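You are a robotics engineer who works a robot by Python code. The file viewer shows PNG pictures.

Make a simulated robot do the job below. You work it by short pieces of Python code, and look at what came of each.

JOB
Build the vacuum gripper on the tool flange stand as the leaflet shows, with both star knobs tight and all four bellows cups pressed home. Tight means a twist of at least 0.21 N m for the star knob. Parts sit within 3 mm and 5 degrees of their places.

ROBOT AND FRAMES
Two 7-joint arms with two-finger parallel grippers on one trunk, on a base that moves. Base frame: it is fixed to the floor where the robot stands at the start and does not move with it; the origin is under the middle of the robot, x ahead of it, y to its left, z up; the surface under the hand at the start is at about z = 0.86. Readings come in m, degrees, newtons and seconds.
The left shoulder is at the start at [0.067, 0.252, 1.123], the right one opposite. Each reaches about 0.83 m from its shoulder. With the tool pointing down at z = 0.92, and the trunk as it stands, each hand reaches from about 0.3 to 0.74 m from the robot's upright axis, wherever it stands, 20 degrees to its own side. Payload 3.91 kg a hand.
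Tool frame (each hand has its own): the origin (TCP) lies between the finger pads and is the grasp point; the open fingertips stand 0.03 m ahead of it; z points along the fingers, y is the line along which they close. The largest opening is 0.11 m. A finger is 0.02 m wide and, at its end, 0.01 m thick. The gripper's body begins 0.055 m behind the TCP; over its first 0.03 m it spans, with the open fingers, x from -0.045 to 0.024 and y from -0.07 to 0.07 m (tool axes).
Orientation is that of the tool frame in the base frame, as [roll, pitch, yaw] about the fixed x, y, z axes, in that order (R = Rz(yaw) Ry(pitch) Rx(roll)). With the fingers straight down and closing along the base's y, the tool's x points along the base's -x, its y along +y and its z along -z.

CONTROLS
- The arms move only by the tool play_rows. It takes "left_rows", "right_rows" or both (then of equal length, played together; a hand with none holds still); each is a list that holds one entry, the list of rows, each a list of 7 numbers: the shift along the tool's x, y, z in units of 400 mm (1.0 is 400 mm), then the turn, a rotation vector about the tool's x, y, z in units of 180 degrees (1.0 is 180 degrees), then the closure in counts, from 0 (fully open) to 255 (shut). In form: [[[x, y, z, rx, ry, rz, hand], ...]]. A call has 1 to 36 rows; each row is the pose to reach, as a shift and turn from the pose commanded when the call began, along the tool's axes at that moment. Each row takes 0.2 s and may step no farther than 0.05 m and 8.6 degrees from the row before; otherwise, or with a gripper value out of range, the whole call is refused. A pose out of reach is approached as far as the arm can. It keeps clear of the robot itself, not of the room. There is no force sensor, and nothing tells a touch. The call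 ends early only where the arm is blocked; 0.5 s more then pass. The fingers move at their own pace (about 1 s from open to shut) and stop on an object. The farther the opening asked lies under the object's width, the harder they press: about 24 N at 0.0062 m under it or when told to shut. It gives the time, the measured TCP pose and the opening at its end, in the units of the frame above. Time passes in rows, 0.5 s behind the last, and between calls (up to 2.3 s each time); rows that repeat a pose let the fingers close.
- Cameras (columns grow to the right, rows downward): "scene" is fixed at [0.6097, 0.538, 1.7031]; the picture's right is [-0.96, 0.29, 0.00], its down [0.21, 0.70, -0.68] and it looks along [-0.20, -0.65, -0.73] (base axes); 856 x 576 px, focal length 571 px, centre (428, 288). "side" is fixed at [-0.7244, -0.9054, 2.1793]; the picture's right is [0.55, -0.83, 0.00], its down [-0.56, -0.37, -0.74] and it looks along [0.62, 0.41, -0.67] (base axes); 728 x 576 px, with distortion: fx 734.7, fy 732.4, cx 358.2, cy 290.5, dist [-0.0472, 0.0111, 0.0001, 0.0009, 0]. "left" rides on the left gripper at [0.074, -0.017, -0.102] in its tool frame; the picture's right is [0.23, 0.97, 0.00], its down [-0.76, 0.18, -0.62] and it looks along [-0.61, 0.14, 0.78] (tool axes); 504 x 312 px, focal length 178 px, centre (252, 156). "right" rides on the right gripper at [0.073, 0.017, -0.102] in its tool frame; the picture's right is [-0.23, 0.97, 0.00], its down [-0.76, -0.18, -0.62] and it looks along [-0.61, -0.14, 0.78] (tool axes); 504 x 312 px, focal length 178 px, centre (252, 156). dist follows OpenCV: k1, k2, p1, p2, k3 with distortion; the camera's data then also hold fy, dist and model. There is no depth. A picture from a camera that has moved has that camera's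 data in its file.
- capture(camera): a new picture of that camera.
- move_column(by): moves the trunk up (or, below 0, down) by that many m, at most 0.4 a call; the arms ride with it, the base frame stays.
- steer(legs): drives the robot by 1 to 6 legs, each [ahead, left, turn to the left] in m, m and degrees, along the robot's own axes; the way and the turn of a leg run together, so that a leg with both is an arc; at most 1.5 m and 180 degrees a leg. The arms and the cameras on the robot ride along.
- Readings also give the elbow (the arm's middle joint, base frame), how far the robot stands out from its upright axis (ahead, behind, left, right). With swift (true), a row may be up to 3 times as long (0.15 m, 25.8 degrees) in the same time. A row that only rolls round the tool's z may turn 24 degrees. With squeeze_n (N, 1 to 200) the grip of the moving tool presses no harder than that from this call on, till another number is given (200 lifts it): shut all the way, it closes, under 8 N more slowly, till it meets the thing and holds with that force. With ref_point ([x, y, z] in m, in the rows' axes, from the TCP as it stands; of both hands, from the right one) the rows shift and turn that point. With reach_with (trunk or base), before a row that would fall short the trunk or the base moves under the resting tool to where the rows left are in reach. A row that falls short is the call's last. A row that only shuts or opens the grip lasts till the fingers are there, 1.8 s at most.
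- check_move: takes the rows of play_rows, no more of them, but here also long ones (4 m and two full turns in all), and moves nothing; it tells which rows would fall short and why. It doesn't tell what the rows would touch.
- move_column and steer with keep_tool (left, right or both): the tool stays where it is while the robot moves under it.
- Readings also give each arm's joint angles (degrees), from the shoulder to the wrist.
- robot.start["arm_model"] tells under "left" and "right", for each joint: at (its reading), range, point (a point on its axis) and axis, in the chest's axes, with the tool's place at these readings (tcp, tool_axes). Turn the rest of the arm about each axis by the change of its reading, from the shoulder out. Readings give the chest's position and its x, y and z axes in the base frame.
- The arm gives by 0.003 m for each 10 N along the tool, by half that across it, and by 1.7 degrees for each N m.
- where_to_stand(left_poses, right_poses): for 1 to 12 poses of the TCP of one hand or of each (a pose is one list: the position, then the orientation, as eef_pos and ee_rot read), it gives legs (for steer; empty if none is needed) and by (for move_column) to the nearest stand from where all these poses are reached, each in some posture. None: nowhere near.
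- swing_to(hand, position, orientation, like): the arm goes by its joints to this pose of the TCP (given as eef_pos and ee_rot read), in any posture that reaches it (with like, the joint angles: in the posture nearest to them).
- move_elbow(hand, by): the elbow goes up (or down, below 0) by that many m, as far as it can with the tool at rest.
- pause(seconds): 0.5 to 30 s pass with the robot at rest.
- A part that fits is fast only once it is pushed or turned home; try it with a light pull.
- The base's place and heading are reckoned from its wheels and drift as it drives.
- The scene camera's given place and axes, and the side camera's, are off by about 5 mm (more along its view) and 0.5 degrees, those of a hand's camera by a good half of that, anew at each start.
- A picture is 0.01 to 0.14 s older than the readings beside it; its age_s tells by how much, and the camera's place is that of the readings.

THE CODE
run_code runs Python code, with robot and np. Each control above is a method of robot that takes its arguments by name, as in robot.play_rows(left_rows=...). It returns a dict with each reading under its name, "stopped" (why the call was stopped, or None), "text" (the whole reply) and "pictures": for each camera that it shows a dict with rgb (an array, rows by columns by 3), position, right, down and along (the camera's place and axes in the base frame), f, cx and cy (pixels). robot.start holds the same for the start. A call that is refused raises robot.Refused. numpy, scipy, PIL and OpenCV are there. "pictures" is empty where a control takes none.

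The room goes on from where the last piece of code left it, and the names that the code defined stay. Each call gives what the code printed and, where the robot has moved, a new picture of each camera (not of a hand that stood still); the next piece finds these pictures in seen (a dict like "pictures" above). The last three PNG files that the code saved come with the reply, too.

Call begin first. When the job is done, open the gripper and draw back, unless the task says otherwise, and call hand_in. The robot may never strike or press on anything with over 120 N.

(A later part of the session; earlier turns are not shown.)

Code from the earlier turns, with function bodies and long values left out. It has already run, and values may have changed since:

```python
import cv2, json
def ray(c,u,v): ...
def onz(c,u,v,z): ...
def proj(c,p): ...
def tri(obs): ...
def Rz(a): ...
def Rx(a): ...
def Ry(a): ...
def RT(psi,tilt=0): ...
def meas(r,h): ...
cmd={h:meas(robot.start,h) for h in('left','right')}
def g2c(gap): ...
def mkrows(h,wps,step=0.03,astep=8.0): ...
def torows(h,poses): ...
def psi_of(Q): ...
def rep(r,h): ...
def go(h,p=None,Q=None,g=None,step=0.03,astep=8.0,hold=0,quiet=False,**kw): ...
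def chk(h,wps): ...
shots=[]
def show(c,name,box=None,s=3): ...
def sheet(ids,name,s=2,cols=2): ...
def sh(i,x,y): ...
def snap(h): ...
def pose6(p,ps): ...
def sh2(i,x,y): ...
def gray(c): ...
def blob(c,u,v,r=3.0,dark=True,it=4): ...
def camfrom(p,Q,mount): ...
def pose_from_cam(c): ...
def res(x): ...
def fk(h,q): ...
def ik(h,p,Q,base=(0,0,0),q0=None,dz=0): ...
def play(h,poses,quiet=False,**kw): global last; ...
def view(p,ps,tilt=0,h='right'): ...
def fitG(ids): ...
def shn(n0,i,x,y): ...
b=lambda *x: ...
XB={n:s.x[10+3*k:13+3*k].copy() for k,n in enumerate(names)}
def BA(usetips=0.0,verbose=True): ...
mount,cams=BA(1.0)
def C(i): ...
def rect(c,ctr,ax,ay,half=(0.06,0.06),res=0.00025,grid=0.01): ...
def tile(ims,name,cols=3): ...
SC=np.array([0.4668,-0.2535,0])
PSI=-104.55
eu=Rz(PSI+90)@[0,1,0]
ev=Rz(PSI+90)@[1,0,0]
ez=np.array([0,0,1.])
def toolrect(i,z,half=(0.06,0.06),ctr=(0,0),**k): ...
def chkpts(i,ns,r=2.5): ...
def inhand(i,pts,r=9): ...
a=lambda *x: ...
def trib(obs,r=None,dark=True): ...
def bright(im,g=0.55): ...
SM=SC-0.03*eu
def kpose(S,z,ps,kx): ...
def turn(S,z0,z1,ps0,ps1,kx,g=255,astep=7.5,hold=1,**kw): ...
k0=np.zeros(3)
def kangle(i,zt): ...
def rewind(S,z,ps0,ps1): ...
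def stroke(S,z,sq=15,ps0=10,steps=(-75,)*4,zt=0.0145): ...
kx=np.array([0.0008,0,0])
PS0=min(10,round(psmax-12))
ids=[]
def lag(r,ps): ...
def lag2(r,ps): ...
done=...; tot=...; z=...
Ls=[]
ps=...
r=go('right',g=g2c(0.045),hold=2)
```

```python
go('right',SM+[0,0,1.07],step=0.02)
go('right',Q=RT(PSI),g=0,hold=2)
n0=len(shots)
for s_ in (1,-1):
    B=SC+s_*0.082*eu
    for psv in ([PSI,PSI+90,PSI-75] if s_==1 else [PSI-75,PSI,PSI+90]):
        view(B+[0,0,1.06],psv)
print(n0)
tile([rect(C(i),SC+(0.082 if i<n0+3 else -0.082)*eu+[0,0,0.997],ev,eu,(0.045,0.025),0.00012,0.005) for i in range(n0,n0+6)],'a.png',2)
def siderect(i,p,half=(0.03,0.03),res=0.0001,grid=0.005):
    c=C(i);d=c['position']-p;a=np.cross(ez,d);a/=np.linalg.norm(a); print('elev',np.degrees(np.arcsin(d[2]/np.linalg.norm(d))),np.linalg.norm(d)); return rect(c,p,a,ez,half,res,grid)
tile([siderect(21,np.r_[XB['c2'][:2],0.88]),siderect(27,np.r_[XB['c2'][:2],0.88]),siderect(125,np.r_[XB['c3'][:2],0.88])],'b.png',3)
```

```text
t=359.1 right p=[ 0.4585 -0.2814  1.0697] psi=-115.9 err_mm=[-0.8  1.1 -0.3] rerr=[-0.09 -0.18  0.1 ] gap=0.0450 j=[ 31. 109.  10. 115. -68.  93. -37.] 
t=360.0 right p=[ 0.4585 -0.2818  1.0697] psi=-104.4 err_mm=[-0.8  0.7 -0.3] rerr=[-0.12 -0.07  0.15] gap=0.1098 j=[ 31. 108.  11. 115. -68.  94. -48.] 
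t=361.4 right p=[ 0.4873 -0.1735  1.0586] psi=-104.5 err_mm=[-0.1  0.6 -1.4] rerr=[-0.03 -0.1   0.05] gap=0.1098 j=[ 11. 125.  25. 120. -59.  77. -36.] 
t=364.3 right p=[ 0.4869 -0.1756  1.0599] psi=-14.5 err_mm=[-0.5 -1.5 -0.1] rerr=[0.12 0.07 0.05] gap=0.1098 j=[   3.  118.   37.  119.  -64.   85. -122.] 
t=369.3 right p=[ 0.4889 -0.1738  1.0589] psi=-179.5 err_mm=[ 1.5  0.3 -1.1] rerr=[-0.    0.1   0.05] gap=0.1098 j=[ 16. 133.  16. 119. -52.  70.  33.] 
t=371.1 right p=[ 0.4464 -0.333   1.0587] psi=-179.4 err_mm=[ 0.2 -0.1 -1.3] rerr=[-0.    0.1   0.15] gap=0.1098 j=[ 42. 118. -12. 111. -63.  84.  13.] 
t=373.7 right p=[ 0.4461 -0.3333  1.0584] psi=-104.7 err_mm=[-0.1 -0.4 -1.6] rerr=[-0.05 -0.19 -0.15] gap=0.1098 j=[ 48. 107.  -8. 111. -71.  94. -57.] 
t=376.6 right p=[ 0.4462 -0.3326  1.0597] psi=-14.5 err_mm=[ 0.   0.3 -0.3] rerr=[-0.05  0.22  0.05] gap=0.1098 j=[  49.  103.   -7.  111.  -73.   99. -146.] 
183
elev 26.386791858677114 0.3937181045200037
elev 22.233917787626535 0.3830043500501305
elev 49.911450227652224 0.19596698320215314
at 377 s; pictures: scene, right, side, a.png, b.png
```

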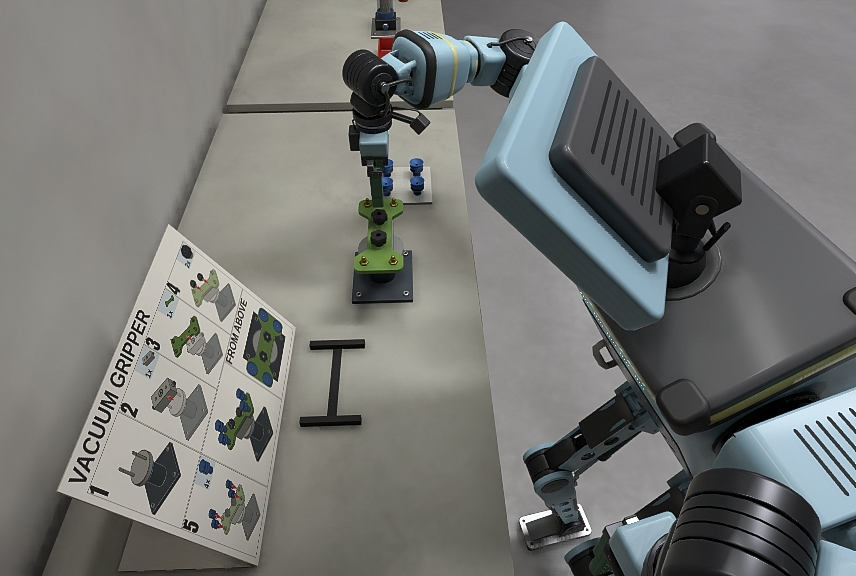

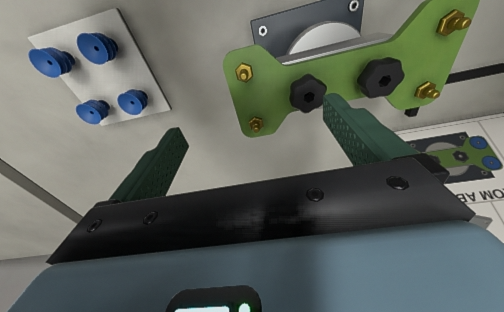

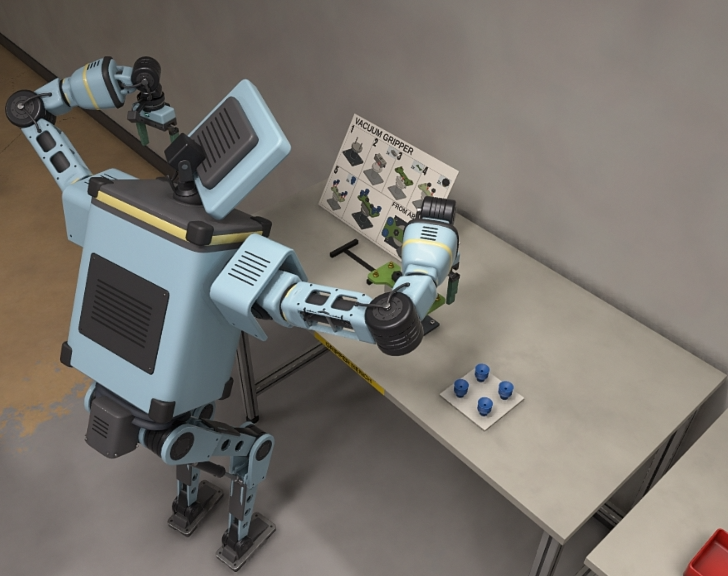

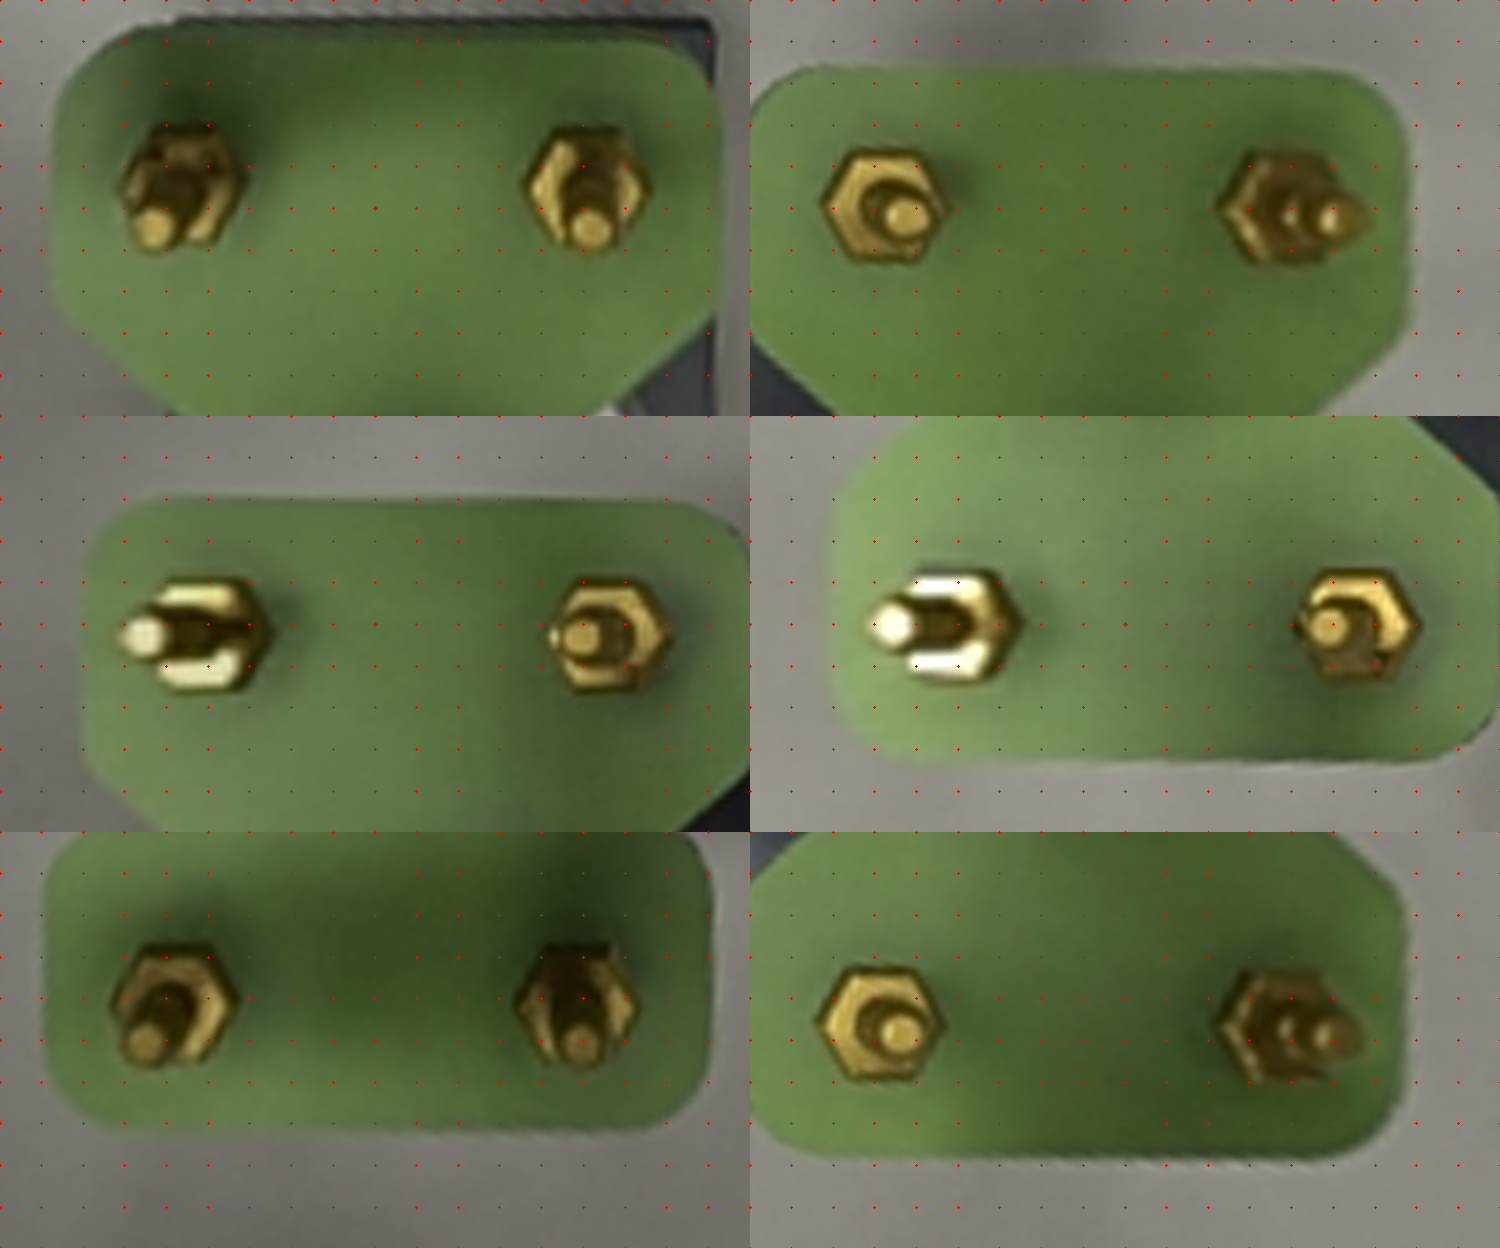

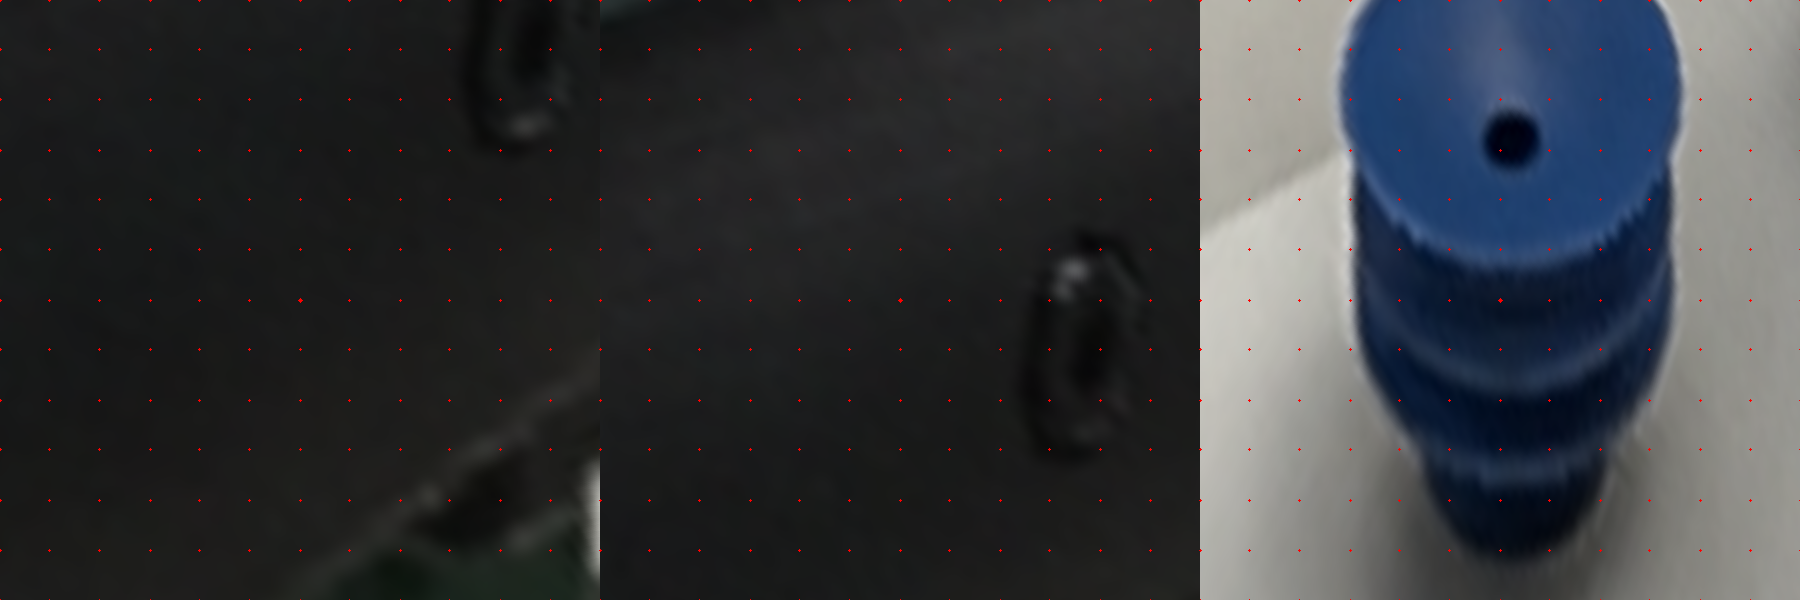

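```python
def r2px(i,ctr,x,y):
    p=ctr+(x-375)*0.00012*ev+(208-y)*0.00012*eu; return (C(i),*proj(C(i),p))
cP=SC+0.082*eu+[0,0,0.997]; cM=SC-0.082*eu+[0,0,0.997]
N={}
for n,ctr,obs in [('PN',cP,[(183,153,229),(184,156,216),(185,146,220)]),('PF',cP,[(183,591,229),(184,588,218),(185,581,221)]),('MN',cM,[(186,141,208),(187,146,212),(188,150,203)]),('MF',cM,[(186,578,212),(187,581,212),(188,584,205)])]:
    p,res=tri([r2px(i,ctr,x,y) for i,x,y in obs]);N[n]=p;print(n,p,'u,v',round((p-SC)@eu*1e3,1),round((p-SC)@ev*1e3,1),np.array(res).tolist())
go('right',[0.42,-0.42,1.06],RT(-105))
n0=len(shots)
view([0.41,-0.435,0.97],-105)
view([0.395,-0.45,0.94],-105,-15)
view([0.385,-0.50,0.96],-105)
tile([siderect(i,np.r_[XB['c2'][:2],0.88]) for i in (n0,n0+1)]+[siderect(n0+1,np.r_[XB['c1'][:2],0.88])],'b.png',3)
sheet(range(n0,n0+3),'a.png',1.5);print(n0)
```

```text
PN [ 0.4615 -0.1688  0.9987] u,v 80.7 -26.4 [[-0.4, -0.4], [-0.6, 0.5], [-0.1, -0.0]]
PF [ 0.5115 -0.1819  0.9983] u,v 80.5 25.3 [[-0.7, -0.3], [-0.3, 0.5], [-0.0, -0.3]]
MN [ 0.4199 -0.3258  0.9983] u,v -81.7 -27.2 [[-0.3, -0.1], [-0.2, -0.2], [-0.5, 0.3]]
MF [ 0.47   -0.3391  0.9978] u,v -82.1 24.6 [[-0.5, -0.1], [-0.1, -0.1], [-0.5, 0.1]]
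t=379.5 right p=[ 0.4207 -0.4206  1.0594] psi=-104.9 err_mm=[ 0.7 -0.6 -0.6] rerr=[0.12 0.07 0.1 ] gap=0.1098 j=[ 54. 116. -27. 101. -66.  87. -76.] 
t=380.8 right p=[ 0.4091 -0.4339  0.9689] psi=-104.9 err_mm=[-0.9  1.1 -1.1] rerr=[ 0.1  -0.03  0.1 ] gap=0.1098 j=[ 57. 114. -42. 104. -72.  75. -78.] 
t=381.7 right p=[ 0.395  -0.4506  0.9397] psi=-104.9 err_mm=[ 0.  -0.6 -0.3] rerr=[-0.02 -0.09  0.13] gap=0.1098 j=[ 50. 116. -42. 111. -88.  70. -66.] 
t=382.7 right p=[ 0.3846 -0.4999  0.96  ] psi=-104.8 err_mm=[-0.4  0.1  0. ] rerr=[-0.12 -0.07  0.2 ] gap=0.1098 j=[ 58. 115. -49.  94. -69.  72. -91.] 
elev 53.02562756285488 0.23147264266687845
elev 43.42106303094587 0.19653887553954733
elev 40.1593143285836 0.20947235126045566
189
at 383 s; pictures: scene, right, side, b.png, a.png
```

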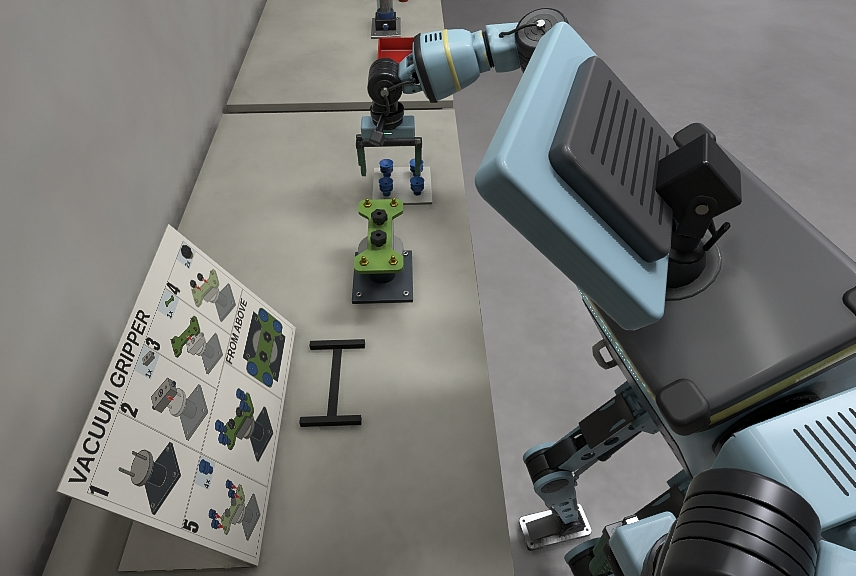

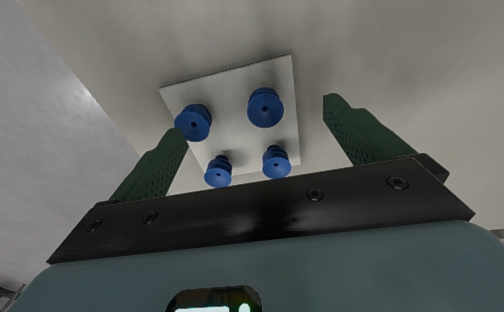

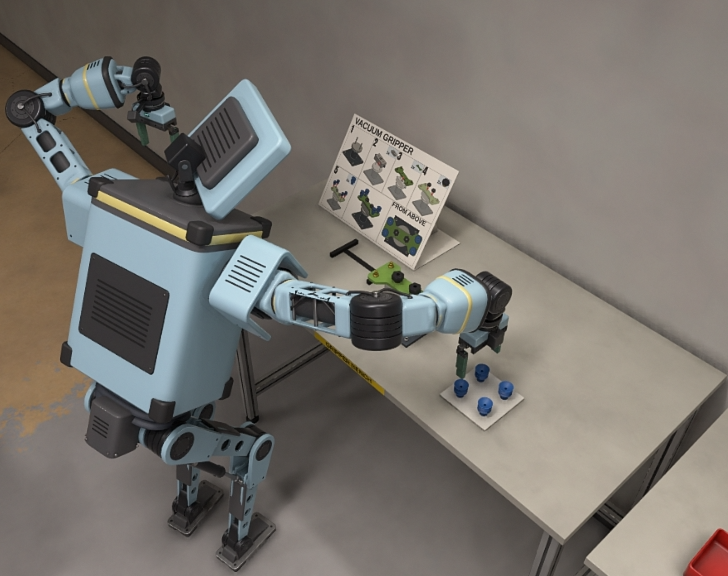

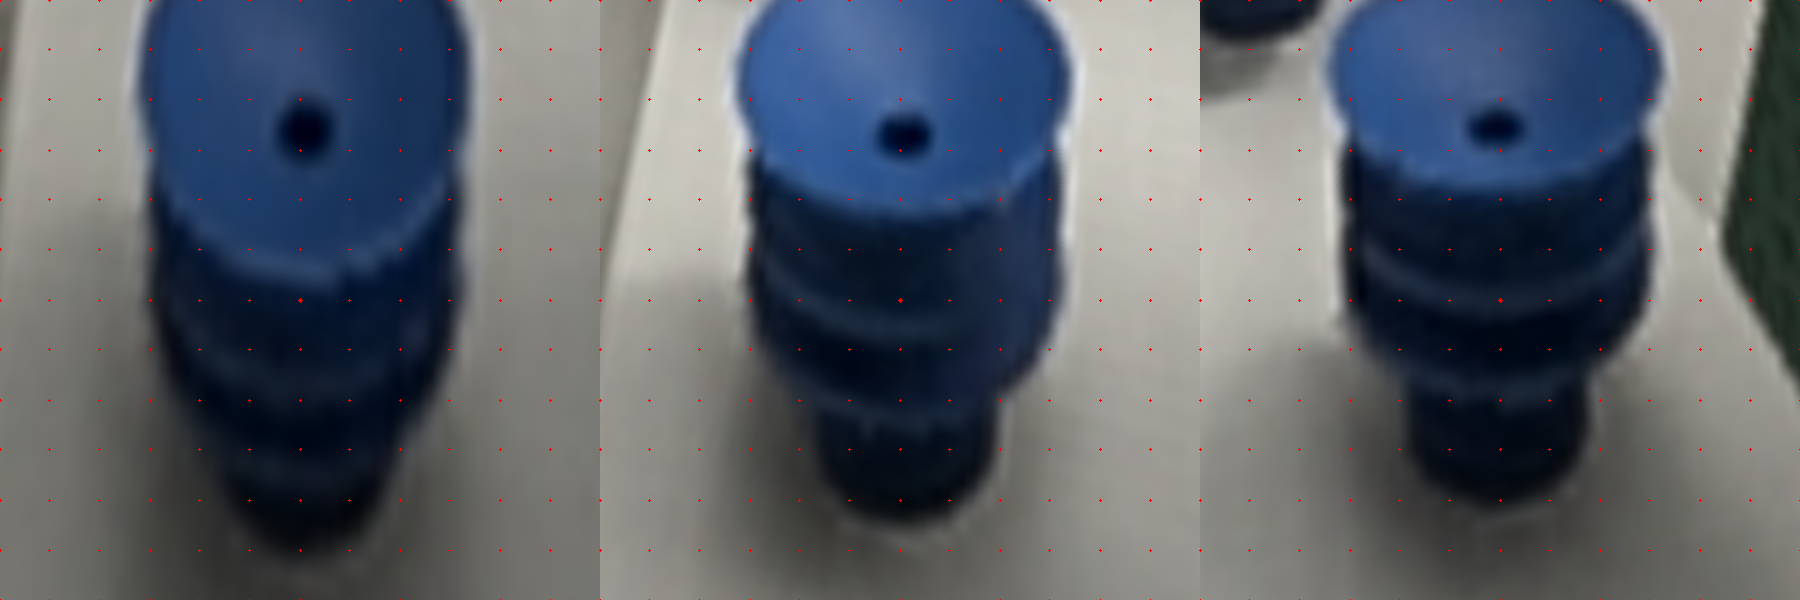

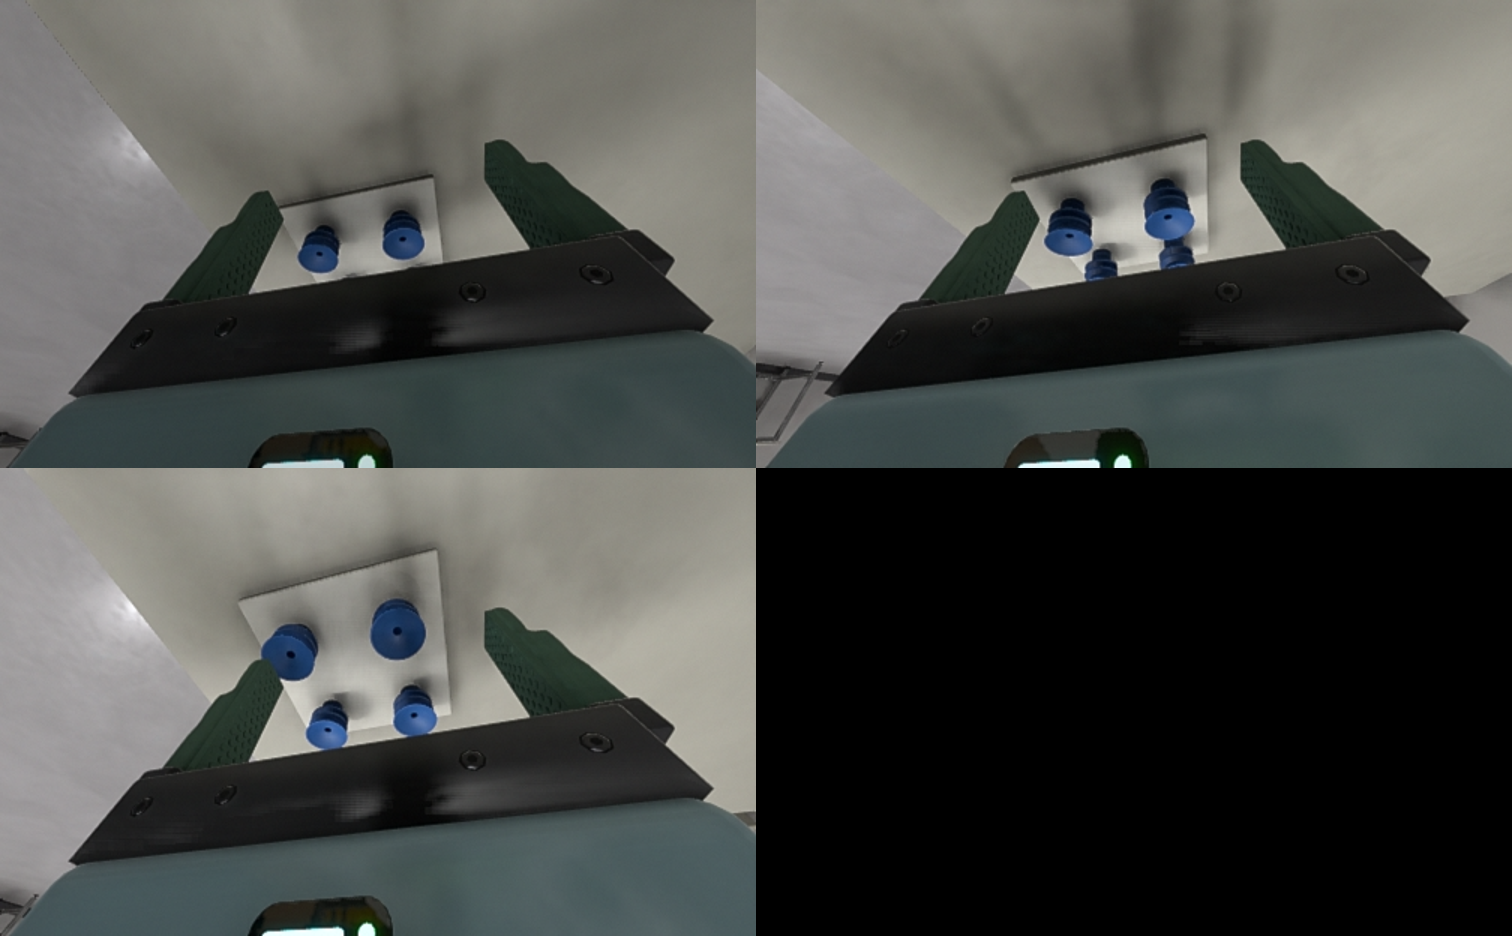

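```python
CU={}
for n,ids in dict(c1=(121,189,190,191,188),c2=(121,189,190,191,188),c3=(121,122,191,125,188),c4=(121,122,191,188)).items():
    obs=[]
    for i in ids:
        c=C(i);u,v=proj(c,np.r_[XB[n][:2],0.896]);u,v=blob(c,u,v,4.5);obs.append((c,u,v))
    p,res=tri(obs);CU[n]=p;print(n,p,np.array(res).tolist())
def cupfit(i,zl):
    # lip outline (far half, against the background) and hole, in the tool frame at plane zl
    c=camfrom(np.zeros(3),np.eye(3),mount);c['rgb']=shots[i]['rgb']
    u,v=proj(c,[0,0,zl+0.006]);u,v=blob(c,u,v,7);h=onz(c,u,v,zl+0.006)
    return np.round(h[:2]*1e3,2)
def pickcup(n,ps=-105):
    p=np.r_[CU[n][:2],0]
    go('right',p+[0,0,0.96],RT(ps),g=g2c(0.052),hold=2,step=0.025); i=snap('right')
    c=C(i);u,v=proj(c,CU[n]);u,v=blob(c,u,v,6);q=onz(c,u,v,0.8962);print('seen at',q,(q-CU[n])*1e3)
    p[:2]=(p[:2]+q[:2])/2
    go('right',p+[0,0,0.909],step=0.012,hold=2); i1=snap('right')
    go('right',g=255,hold=4,squeeze_n=30); i2=snap('right')
    go('right',p+[0,0,0.92],step=0.004,quiet=True)
    go('right',p+[0,0,0.95],step=0.012,hold=2); i3=snap('right')
    tile([bright(toolrect(i,0.0065,(0.028,0.035),ctr=(0.008,0),res=0.00012,grid=0.004),0.7) for i in(i1,i2,i3)],'a.png'); print(i1,i2,i3,[cupfit(i,0.0065) for i in (i1,i2,i3)])
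    return i3
ih=pickcup('c2')
```

```text
c1 [ 0.3268 -0.4896  0.897 ] [[-0.6, 0.4], [0.2, -0.3], [0.3, -0.2], [-0.4, -0.5], [-0.4, 0.5]]
c2 [ 0.3962 -0.5078  0.897 ] [[-1.2, 0.5], [0.3, -0.4], [0.4, 0.0], [-0.2, -0.5], [-0.3, 0.4]]
c3 [ 0.3087 -0.5593  0.8962] [[-0.5, 0.1], [-0.3, -0.5], [0.1, -0.1], [0.7, -0.1], [0.1, 0.5]]
c4 [ 0.3782 -0.5771  0.8966] [[-0.8, 0.2], [0.1, 0.0], [0.3, -0.3], [0.1, 0.4]]
t=383.4 right p=[ 0.3975 -0.5077  0.9608] psi=-104.8 err_mm=[1.3 0.1 0.8] rerr=[-0.03 -0.1   0.2 ] gap=0.0518 j=[ 56. 112. -46.  90. -70.  75. -91.] 
seen at [ 0.396  -0.5083  0.8962] [-0.197  -0.5547 -0.8152]
t=384.9 right p=[ 0.3956 -0.509   0.9077] psi=-104.8 err_mm=[-0.5 -1.  -1.3] rerr=[-0.03 -0.1   0.2 ] gap=0.0518 j=[ 55. 110. -51.  90. -71.  68. -91.] 
t=386.5 right p=[ 0.3956 -0.509   0.9078] psi=-104.8 err_mm=[-0.5 -1.  -1.2] rerr=[-0.03 -0.1   0.2 ] gap=0.0321 j=[ 55. 110. -51.  90. -71.  68. -91.] 
t=388.5 right p=[ 0.3952 -0.508   0.9507] psi=-104.8 err_mm=[-0.9  0.   0.7] rerr=[-0.03 -0.1   0.2 ] gap=0.0321 j=[ 55. 112. -47.  90. -70.  73. -92.] 
193 194 195 [array([0.05, 0.6 ]), array([-0.08, -0.04]), array([-0.08, -0.06])]
at 389 s; pictures: scene, right, side, a.png
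```

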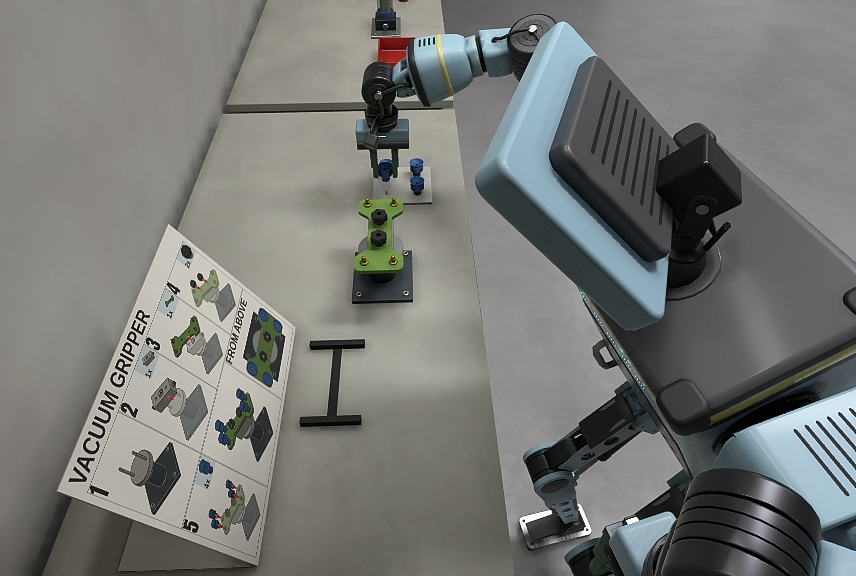

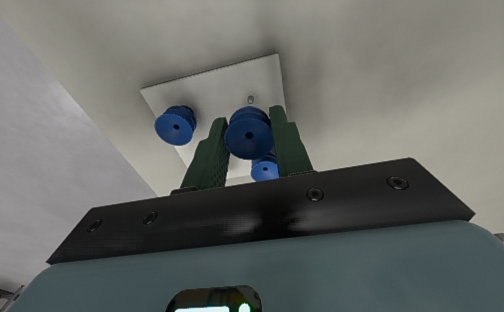

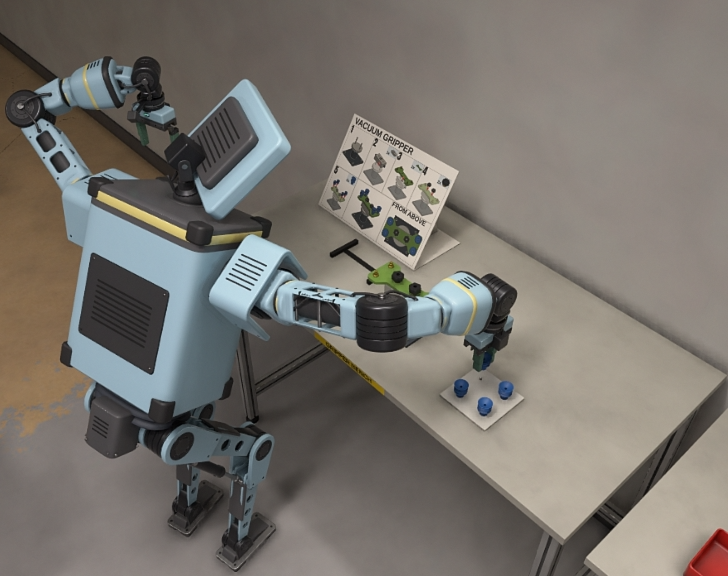

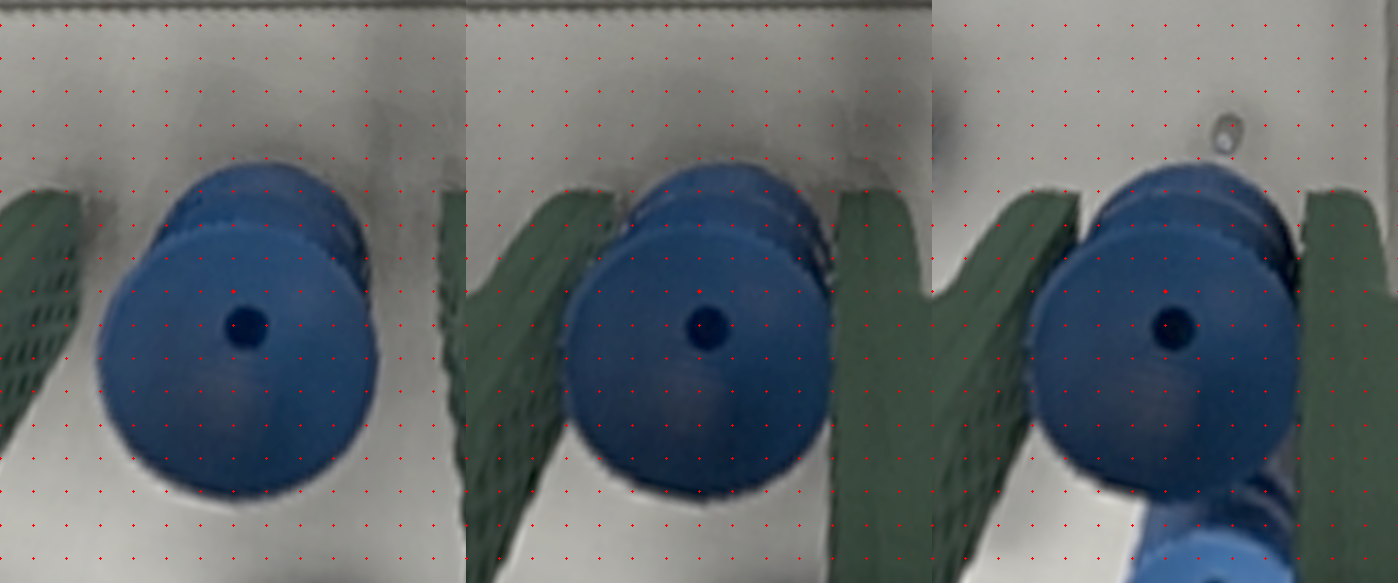

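```python
PSC=PSI+90
def hover(n,kx):
    p=np.r_[N[n][:2],0]
    a=cmd['right'][0].copy();a[2]=1.095
    go('right',a,step=0.025,quiet=True)
    go('right',*kpose(p,1.095,PSC,kx),step=0.025,quiet=True)
    go('right',*kpose(p,1.08,PSC,kx),step=0.015,hold=2); i1=snap('right')
    go('right',*kpose(p,1.047,PSC,kx),step=0.012,hold=2); i2=snap('right')
    for i in (i1,i2): chkpts(i,['sA','sB'],3); print(cupfit(i,0.0065))
    ctr=(N[n[0]+'N']+N[n[0]+'F'])/2
    ims=[]
    for i in (i1,i2):
        im=rect(C(i),ctr,eu,-ev,(0.03,0.045),0.0001,0)
        for m in 'NF':
            d=N[n[0]+m]-ctr; cv2.circle(im,(int(300+d@eu/0.0001),int(450+d@ev/0.0001)),30,(255,0,0),1)
        ims.append(im)
    tile(ims,'a.png',2)
kx=np.array([0.0002,0,0]); hover('PF',kx)
```

```text
t=394.3 right p=[ 0.5121 -0.1818  1.0789] psi=-14.5 err_mm=[ 0.4  0.2 -1.1] rerr=[-0.05  0.22  0.05] gap=0.0321 j=[   9.  128.   27.  112.  -56.   79. -131.] 
t=395.4 right p=[ 0.5119 -0.1827  1.0462] psi=-14.5 err_mm=[ 0.2 -0.7 -0.8] rerr=[-0.05  0.22  0.05] gap=0.0321 j=[   6.  127.   25.  115.  -59.   75. -129.] 
196 sA [221.2  17.4] hand is off by mm [ 0.7 -0.4]
196 sB [146.5  39.9] hand is off by mm [-0.2 -0.3]
[ 0.3 -0.5]
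197 sA [217.4  17.7] hand is off by mm [ 1.1 -0.5]
197 sB [134.4  42.7] hand is off by mm [-0.4 -0.3]
[ 0.34 -0.57]
at 395 s; pictures: scene, right, side, a.png
```

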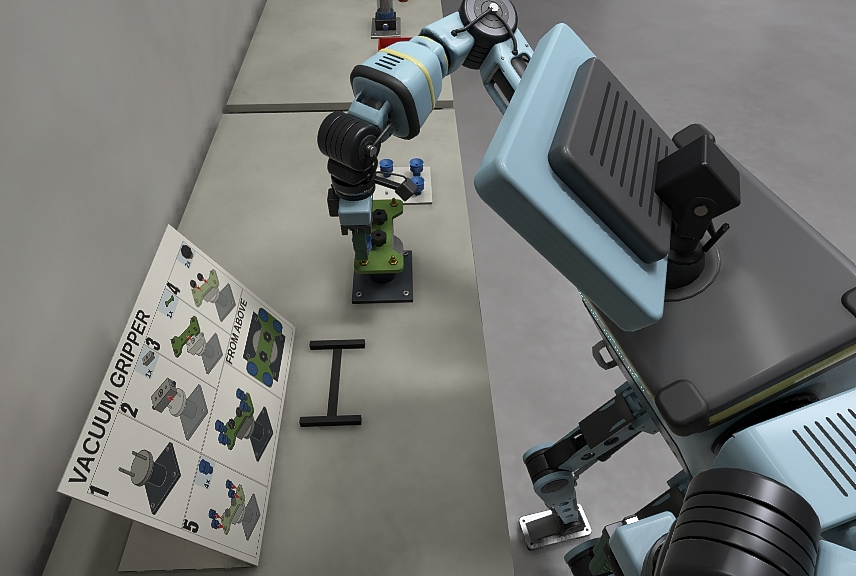

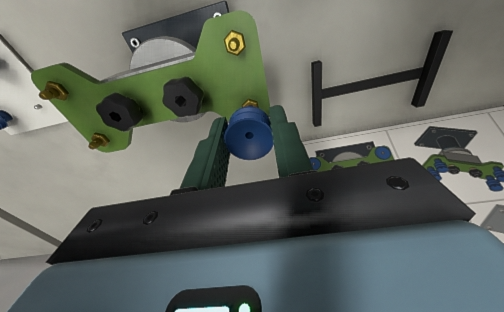

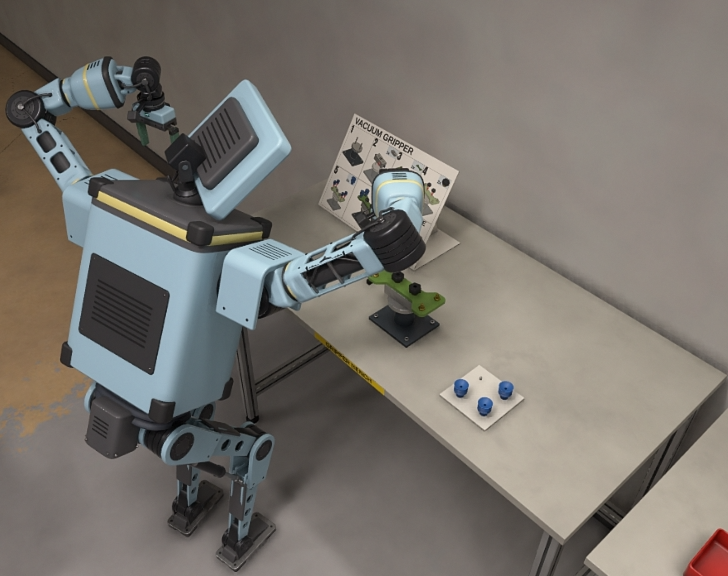

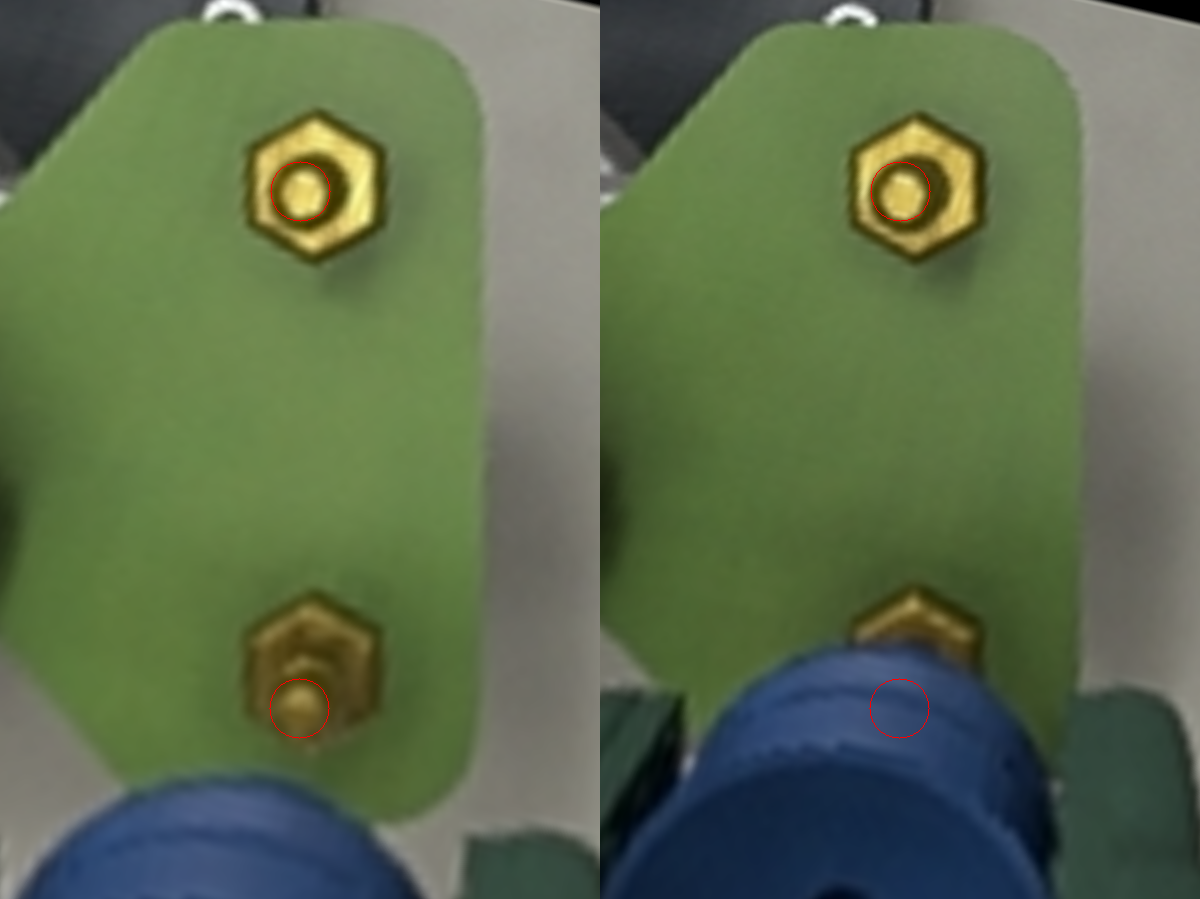

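```python
def press(n,kx,zs,maxlag=0.0045):
    p=np.r_[N[n][:2],0]; ids=[]
    for z in zs:
        r=go('right',*kpose(p,z,PSC,kx),step=0.002,hold=1,quiet=True); i=snap('right'); ids.append(i)
        zr=r['right_eef_pos'][2]; zc=pose_from_cam(shots[i])[0][2]
        print(f"cmd {z:.4f} read {zr:.4f} cam {zc:.4f} lag {((zr+zc)/2-z)*1e3:.1f} xy",np.round((np.array(r['right_eef_pos'])-cmd['right'][0])[:2]*1e3,1),'gap',r['right_finger_gap'],'hole',cupfit(i,0.0065))
        if (zr+zc)/2-z>maxlag: break
    tile([bright(toolrect(i,0.0065,(0.024,0.03),ctr=(0.006,0),res=0.00016,grid=0.004),0.7) for i in ids],'a.png',5)
    return ids
ids=press('PF',kx,np.arange(1.042,1.0235,-0.002))
```

```text
cmd 1.0420 read 1.0412 cam 1.0419 lag -0.5 xy [-1.1 -0. ] gap 0.0321 hole [ 0.34 -0.54]
cmd 1.0400 read 1.0386 cam 1.0383 lag -1.6 xy [-0.6 -0.3] gap 0.0321 hole [ 0.34 -0.54]
cmd 1.0380 read 1.0367 cam 1.0384 lag -0.5 xy [-0.3  1.8] gap 0.0321 hole [ 0.38 -0.56]
cmd 1.0360 read 1.0354 cam 1.0356 lag -0.5 xy [-0.4 -0. ] gap 0.0321 hole [ 0.39 -0.57]
cmd 1.0340 read 1.0328 cam 1.0337 lag -0.8 xy [ 1.  -0.9] gap 0.0321 hole [ 0.35 -0.54]
cmd 1.0320 read 1.0309 cam 1.0296 lag -1.8 xy [-0.3 -0.2] gap 0.0321 hole [ 0.35 -0.54]
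cmd 1.0300 read 1.0282 cam 1.0291 lag -1.4 xy [ 0.  -0.8] gap 0.0321 hole [ 0.4  -0.55]
cmd 1.0280 read 1.0279 cam 1.0281 lag -0.0 xy [-0.4 -1.5] gap 0.0321 hole [ 0.37 -0.55]
cmd 1.0260 read 1.0279 cam 1.0281 lag 2.0 xy [-0.5 -1.5] gap 0.0321 hole [ 0.35 -0.56]
cmd 1.0240 read 1.0279 cam 1.0281 lag 4.0 xy [-0.5 -1.5] gap 0.0321 hole [ 0.37 -0.56]
at 401 s; pictures: scene, right, side, a.png
```

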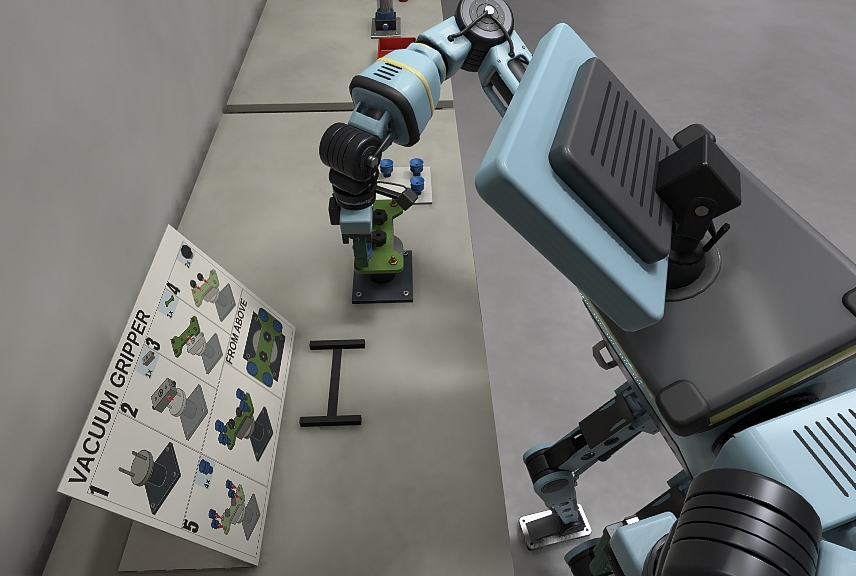

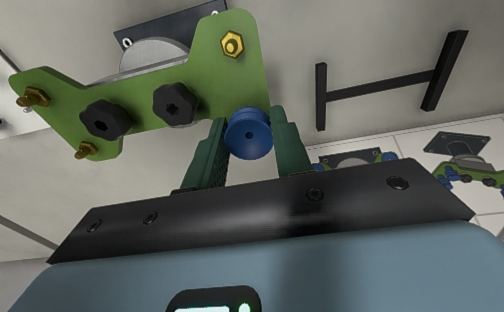

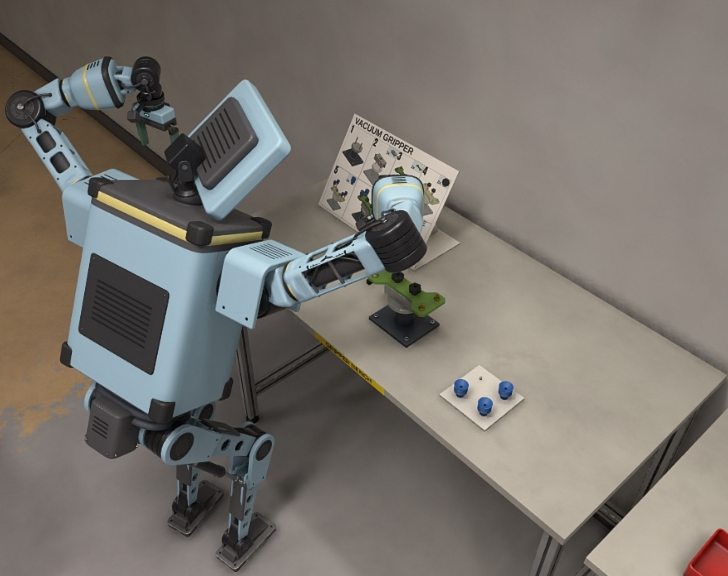

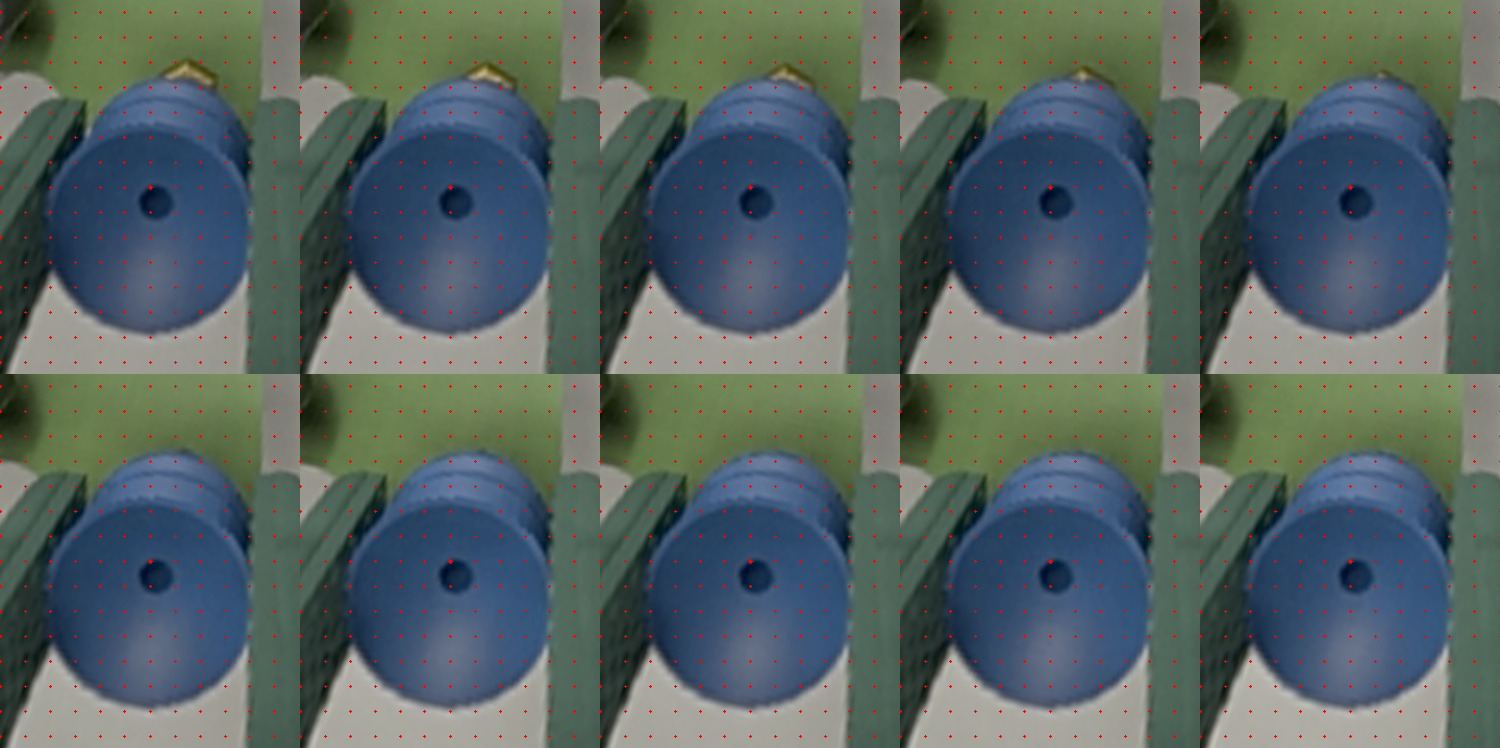

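```python
ids=press('PF',kx,[1.022,1.020,1.028,1.0295,1.031,1.028],maxlag=0.02)
```

```text
cmd 1.0220 read 1.0279 cam 1.0282 lag 6.0 xy [-0.5 -1.4] gap 0.0321 hole [ 0.31 -0.51]
cmd 1.0200 read 1.0279 cam 1.0281 lag 8.0 xy [-0.5 -1.4] gap 0.0321 hole [ 0.35 -0.54]
cmd 1.0280 read 1.0279 cam 1.0282 lag 0.0 xy [-0.5 -1.5] gap 0.0321 hole [ 0.32 -0.56]
cmd 1.0295 read 1.0279 cam 1.0282 lag -1.4 xy [-0.5 -1.5] gap 0.0321 hole [ 0.36 -0.55]
cmd 1.0310 read 1.0279 cam 1.0284 lag -2.9 xy [-0.5 -1.5] gap 0.0321 hole [ 0.35 -0.51]
cmd 1.0280 read 1.0279 cam 1.0284 lag 0.1 xy [-0.5 -1.5] gap 0.0321 hole [ 0.32 -0.55]
at 405 s; pictures: scene, side, a.png
```

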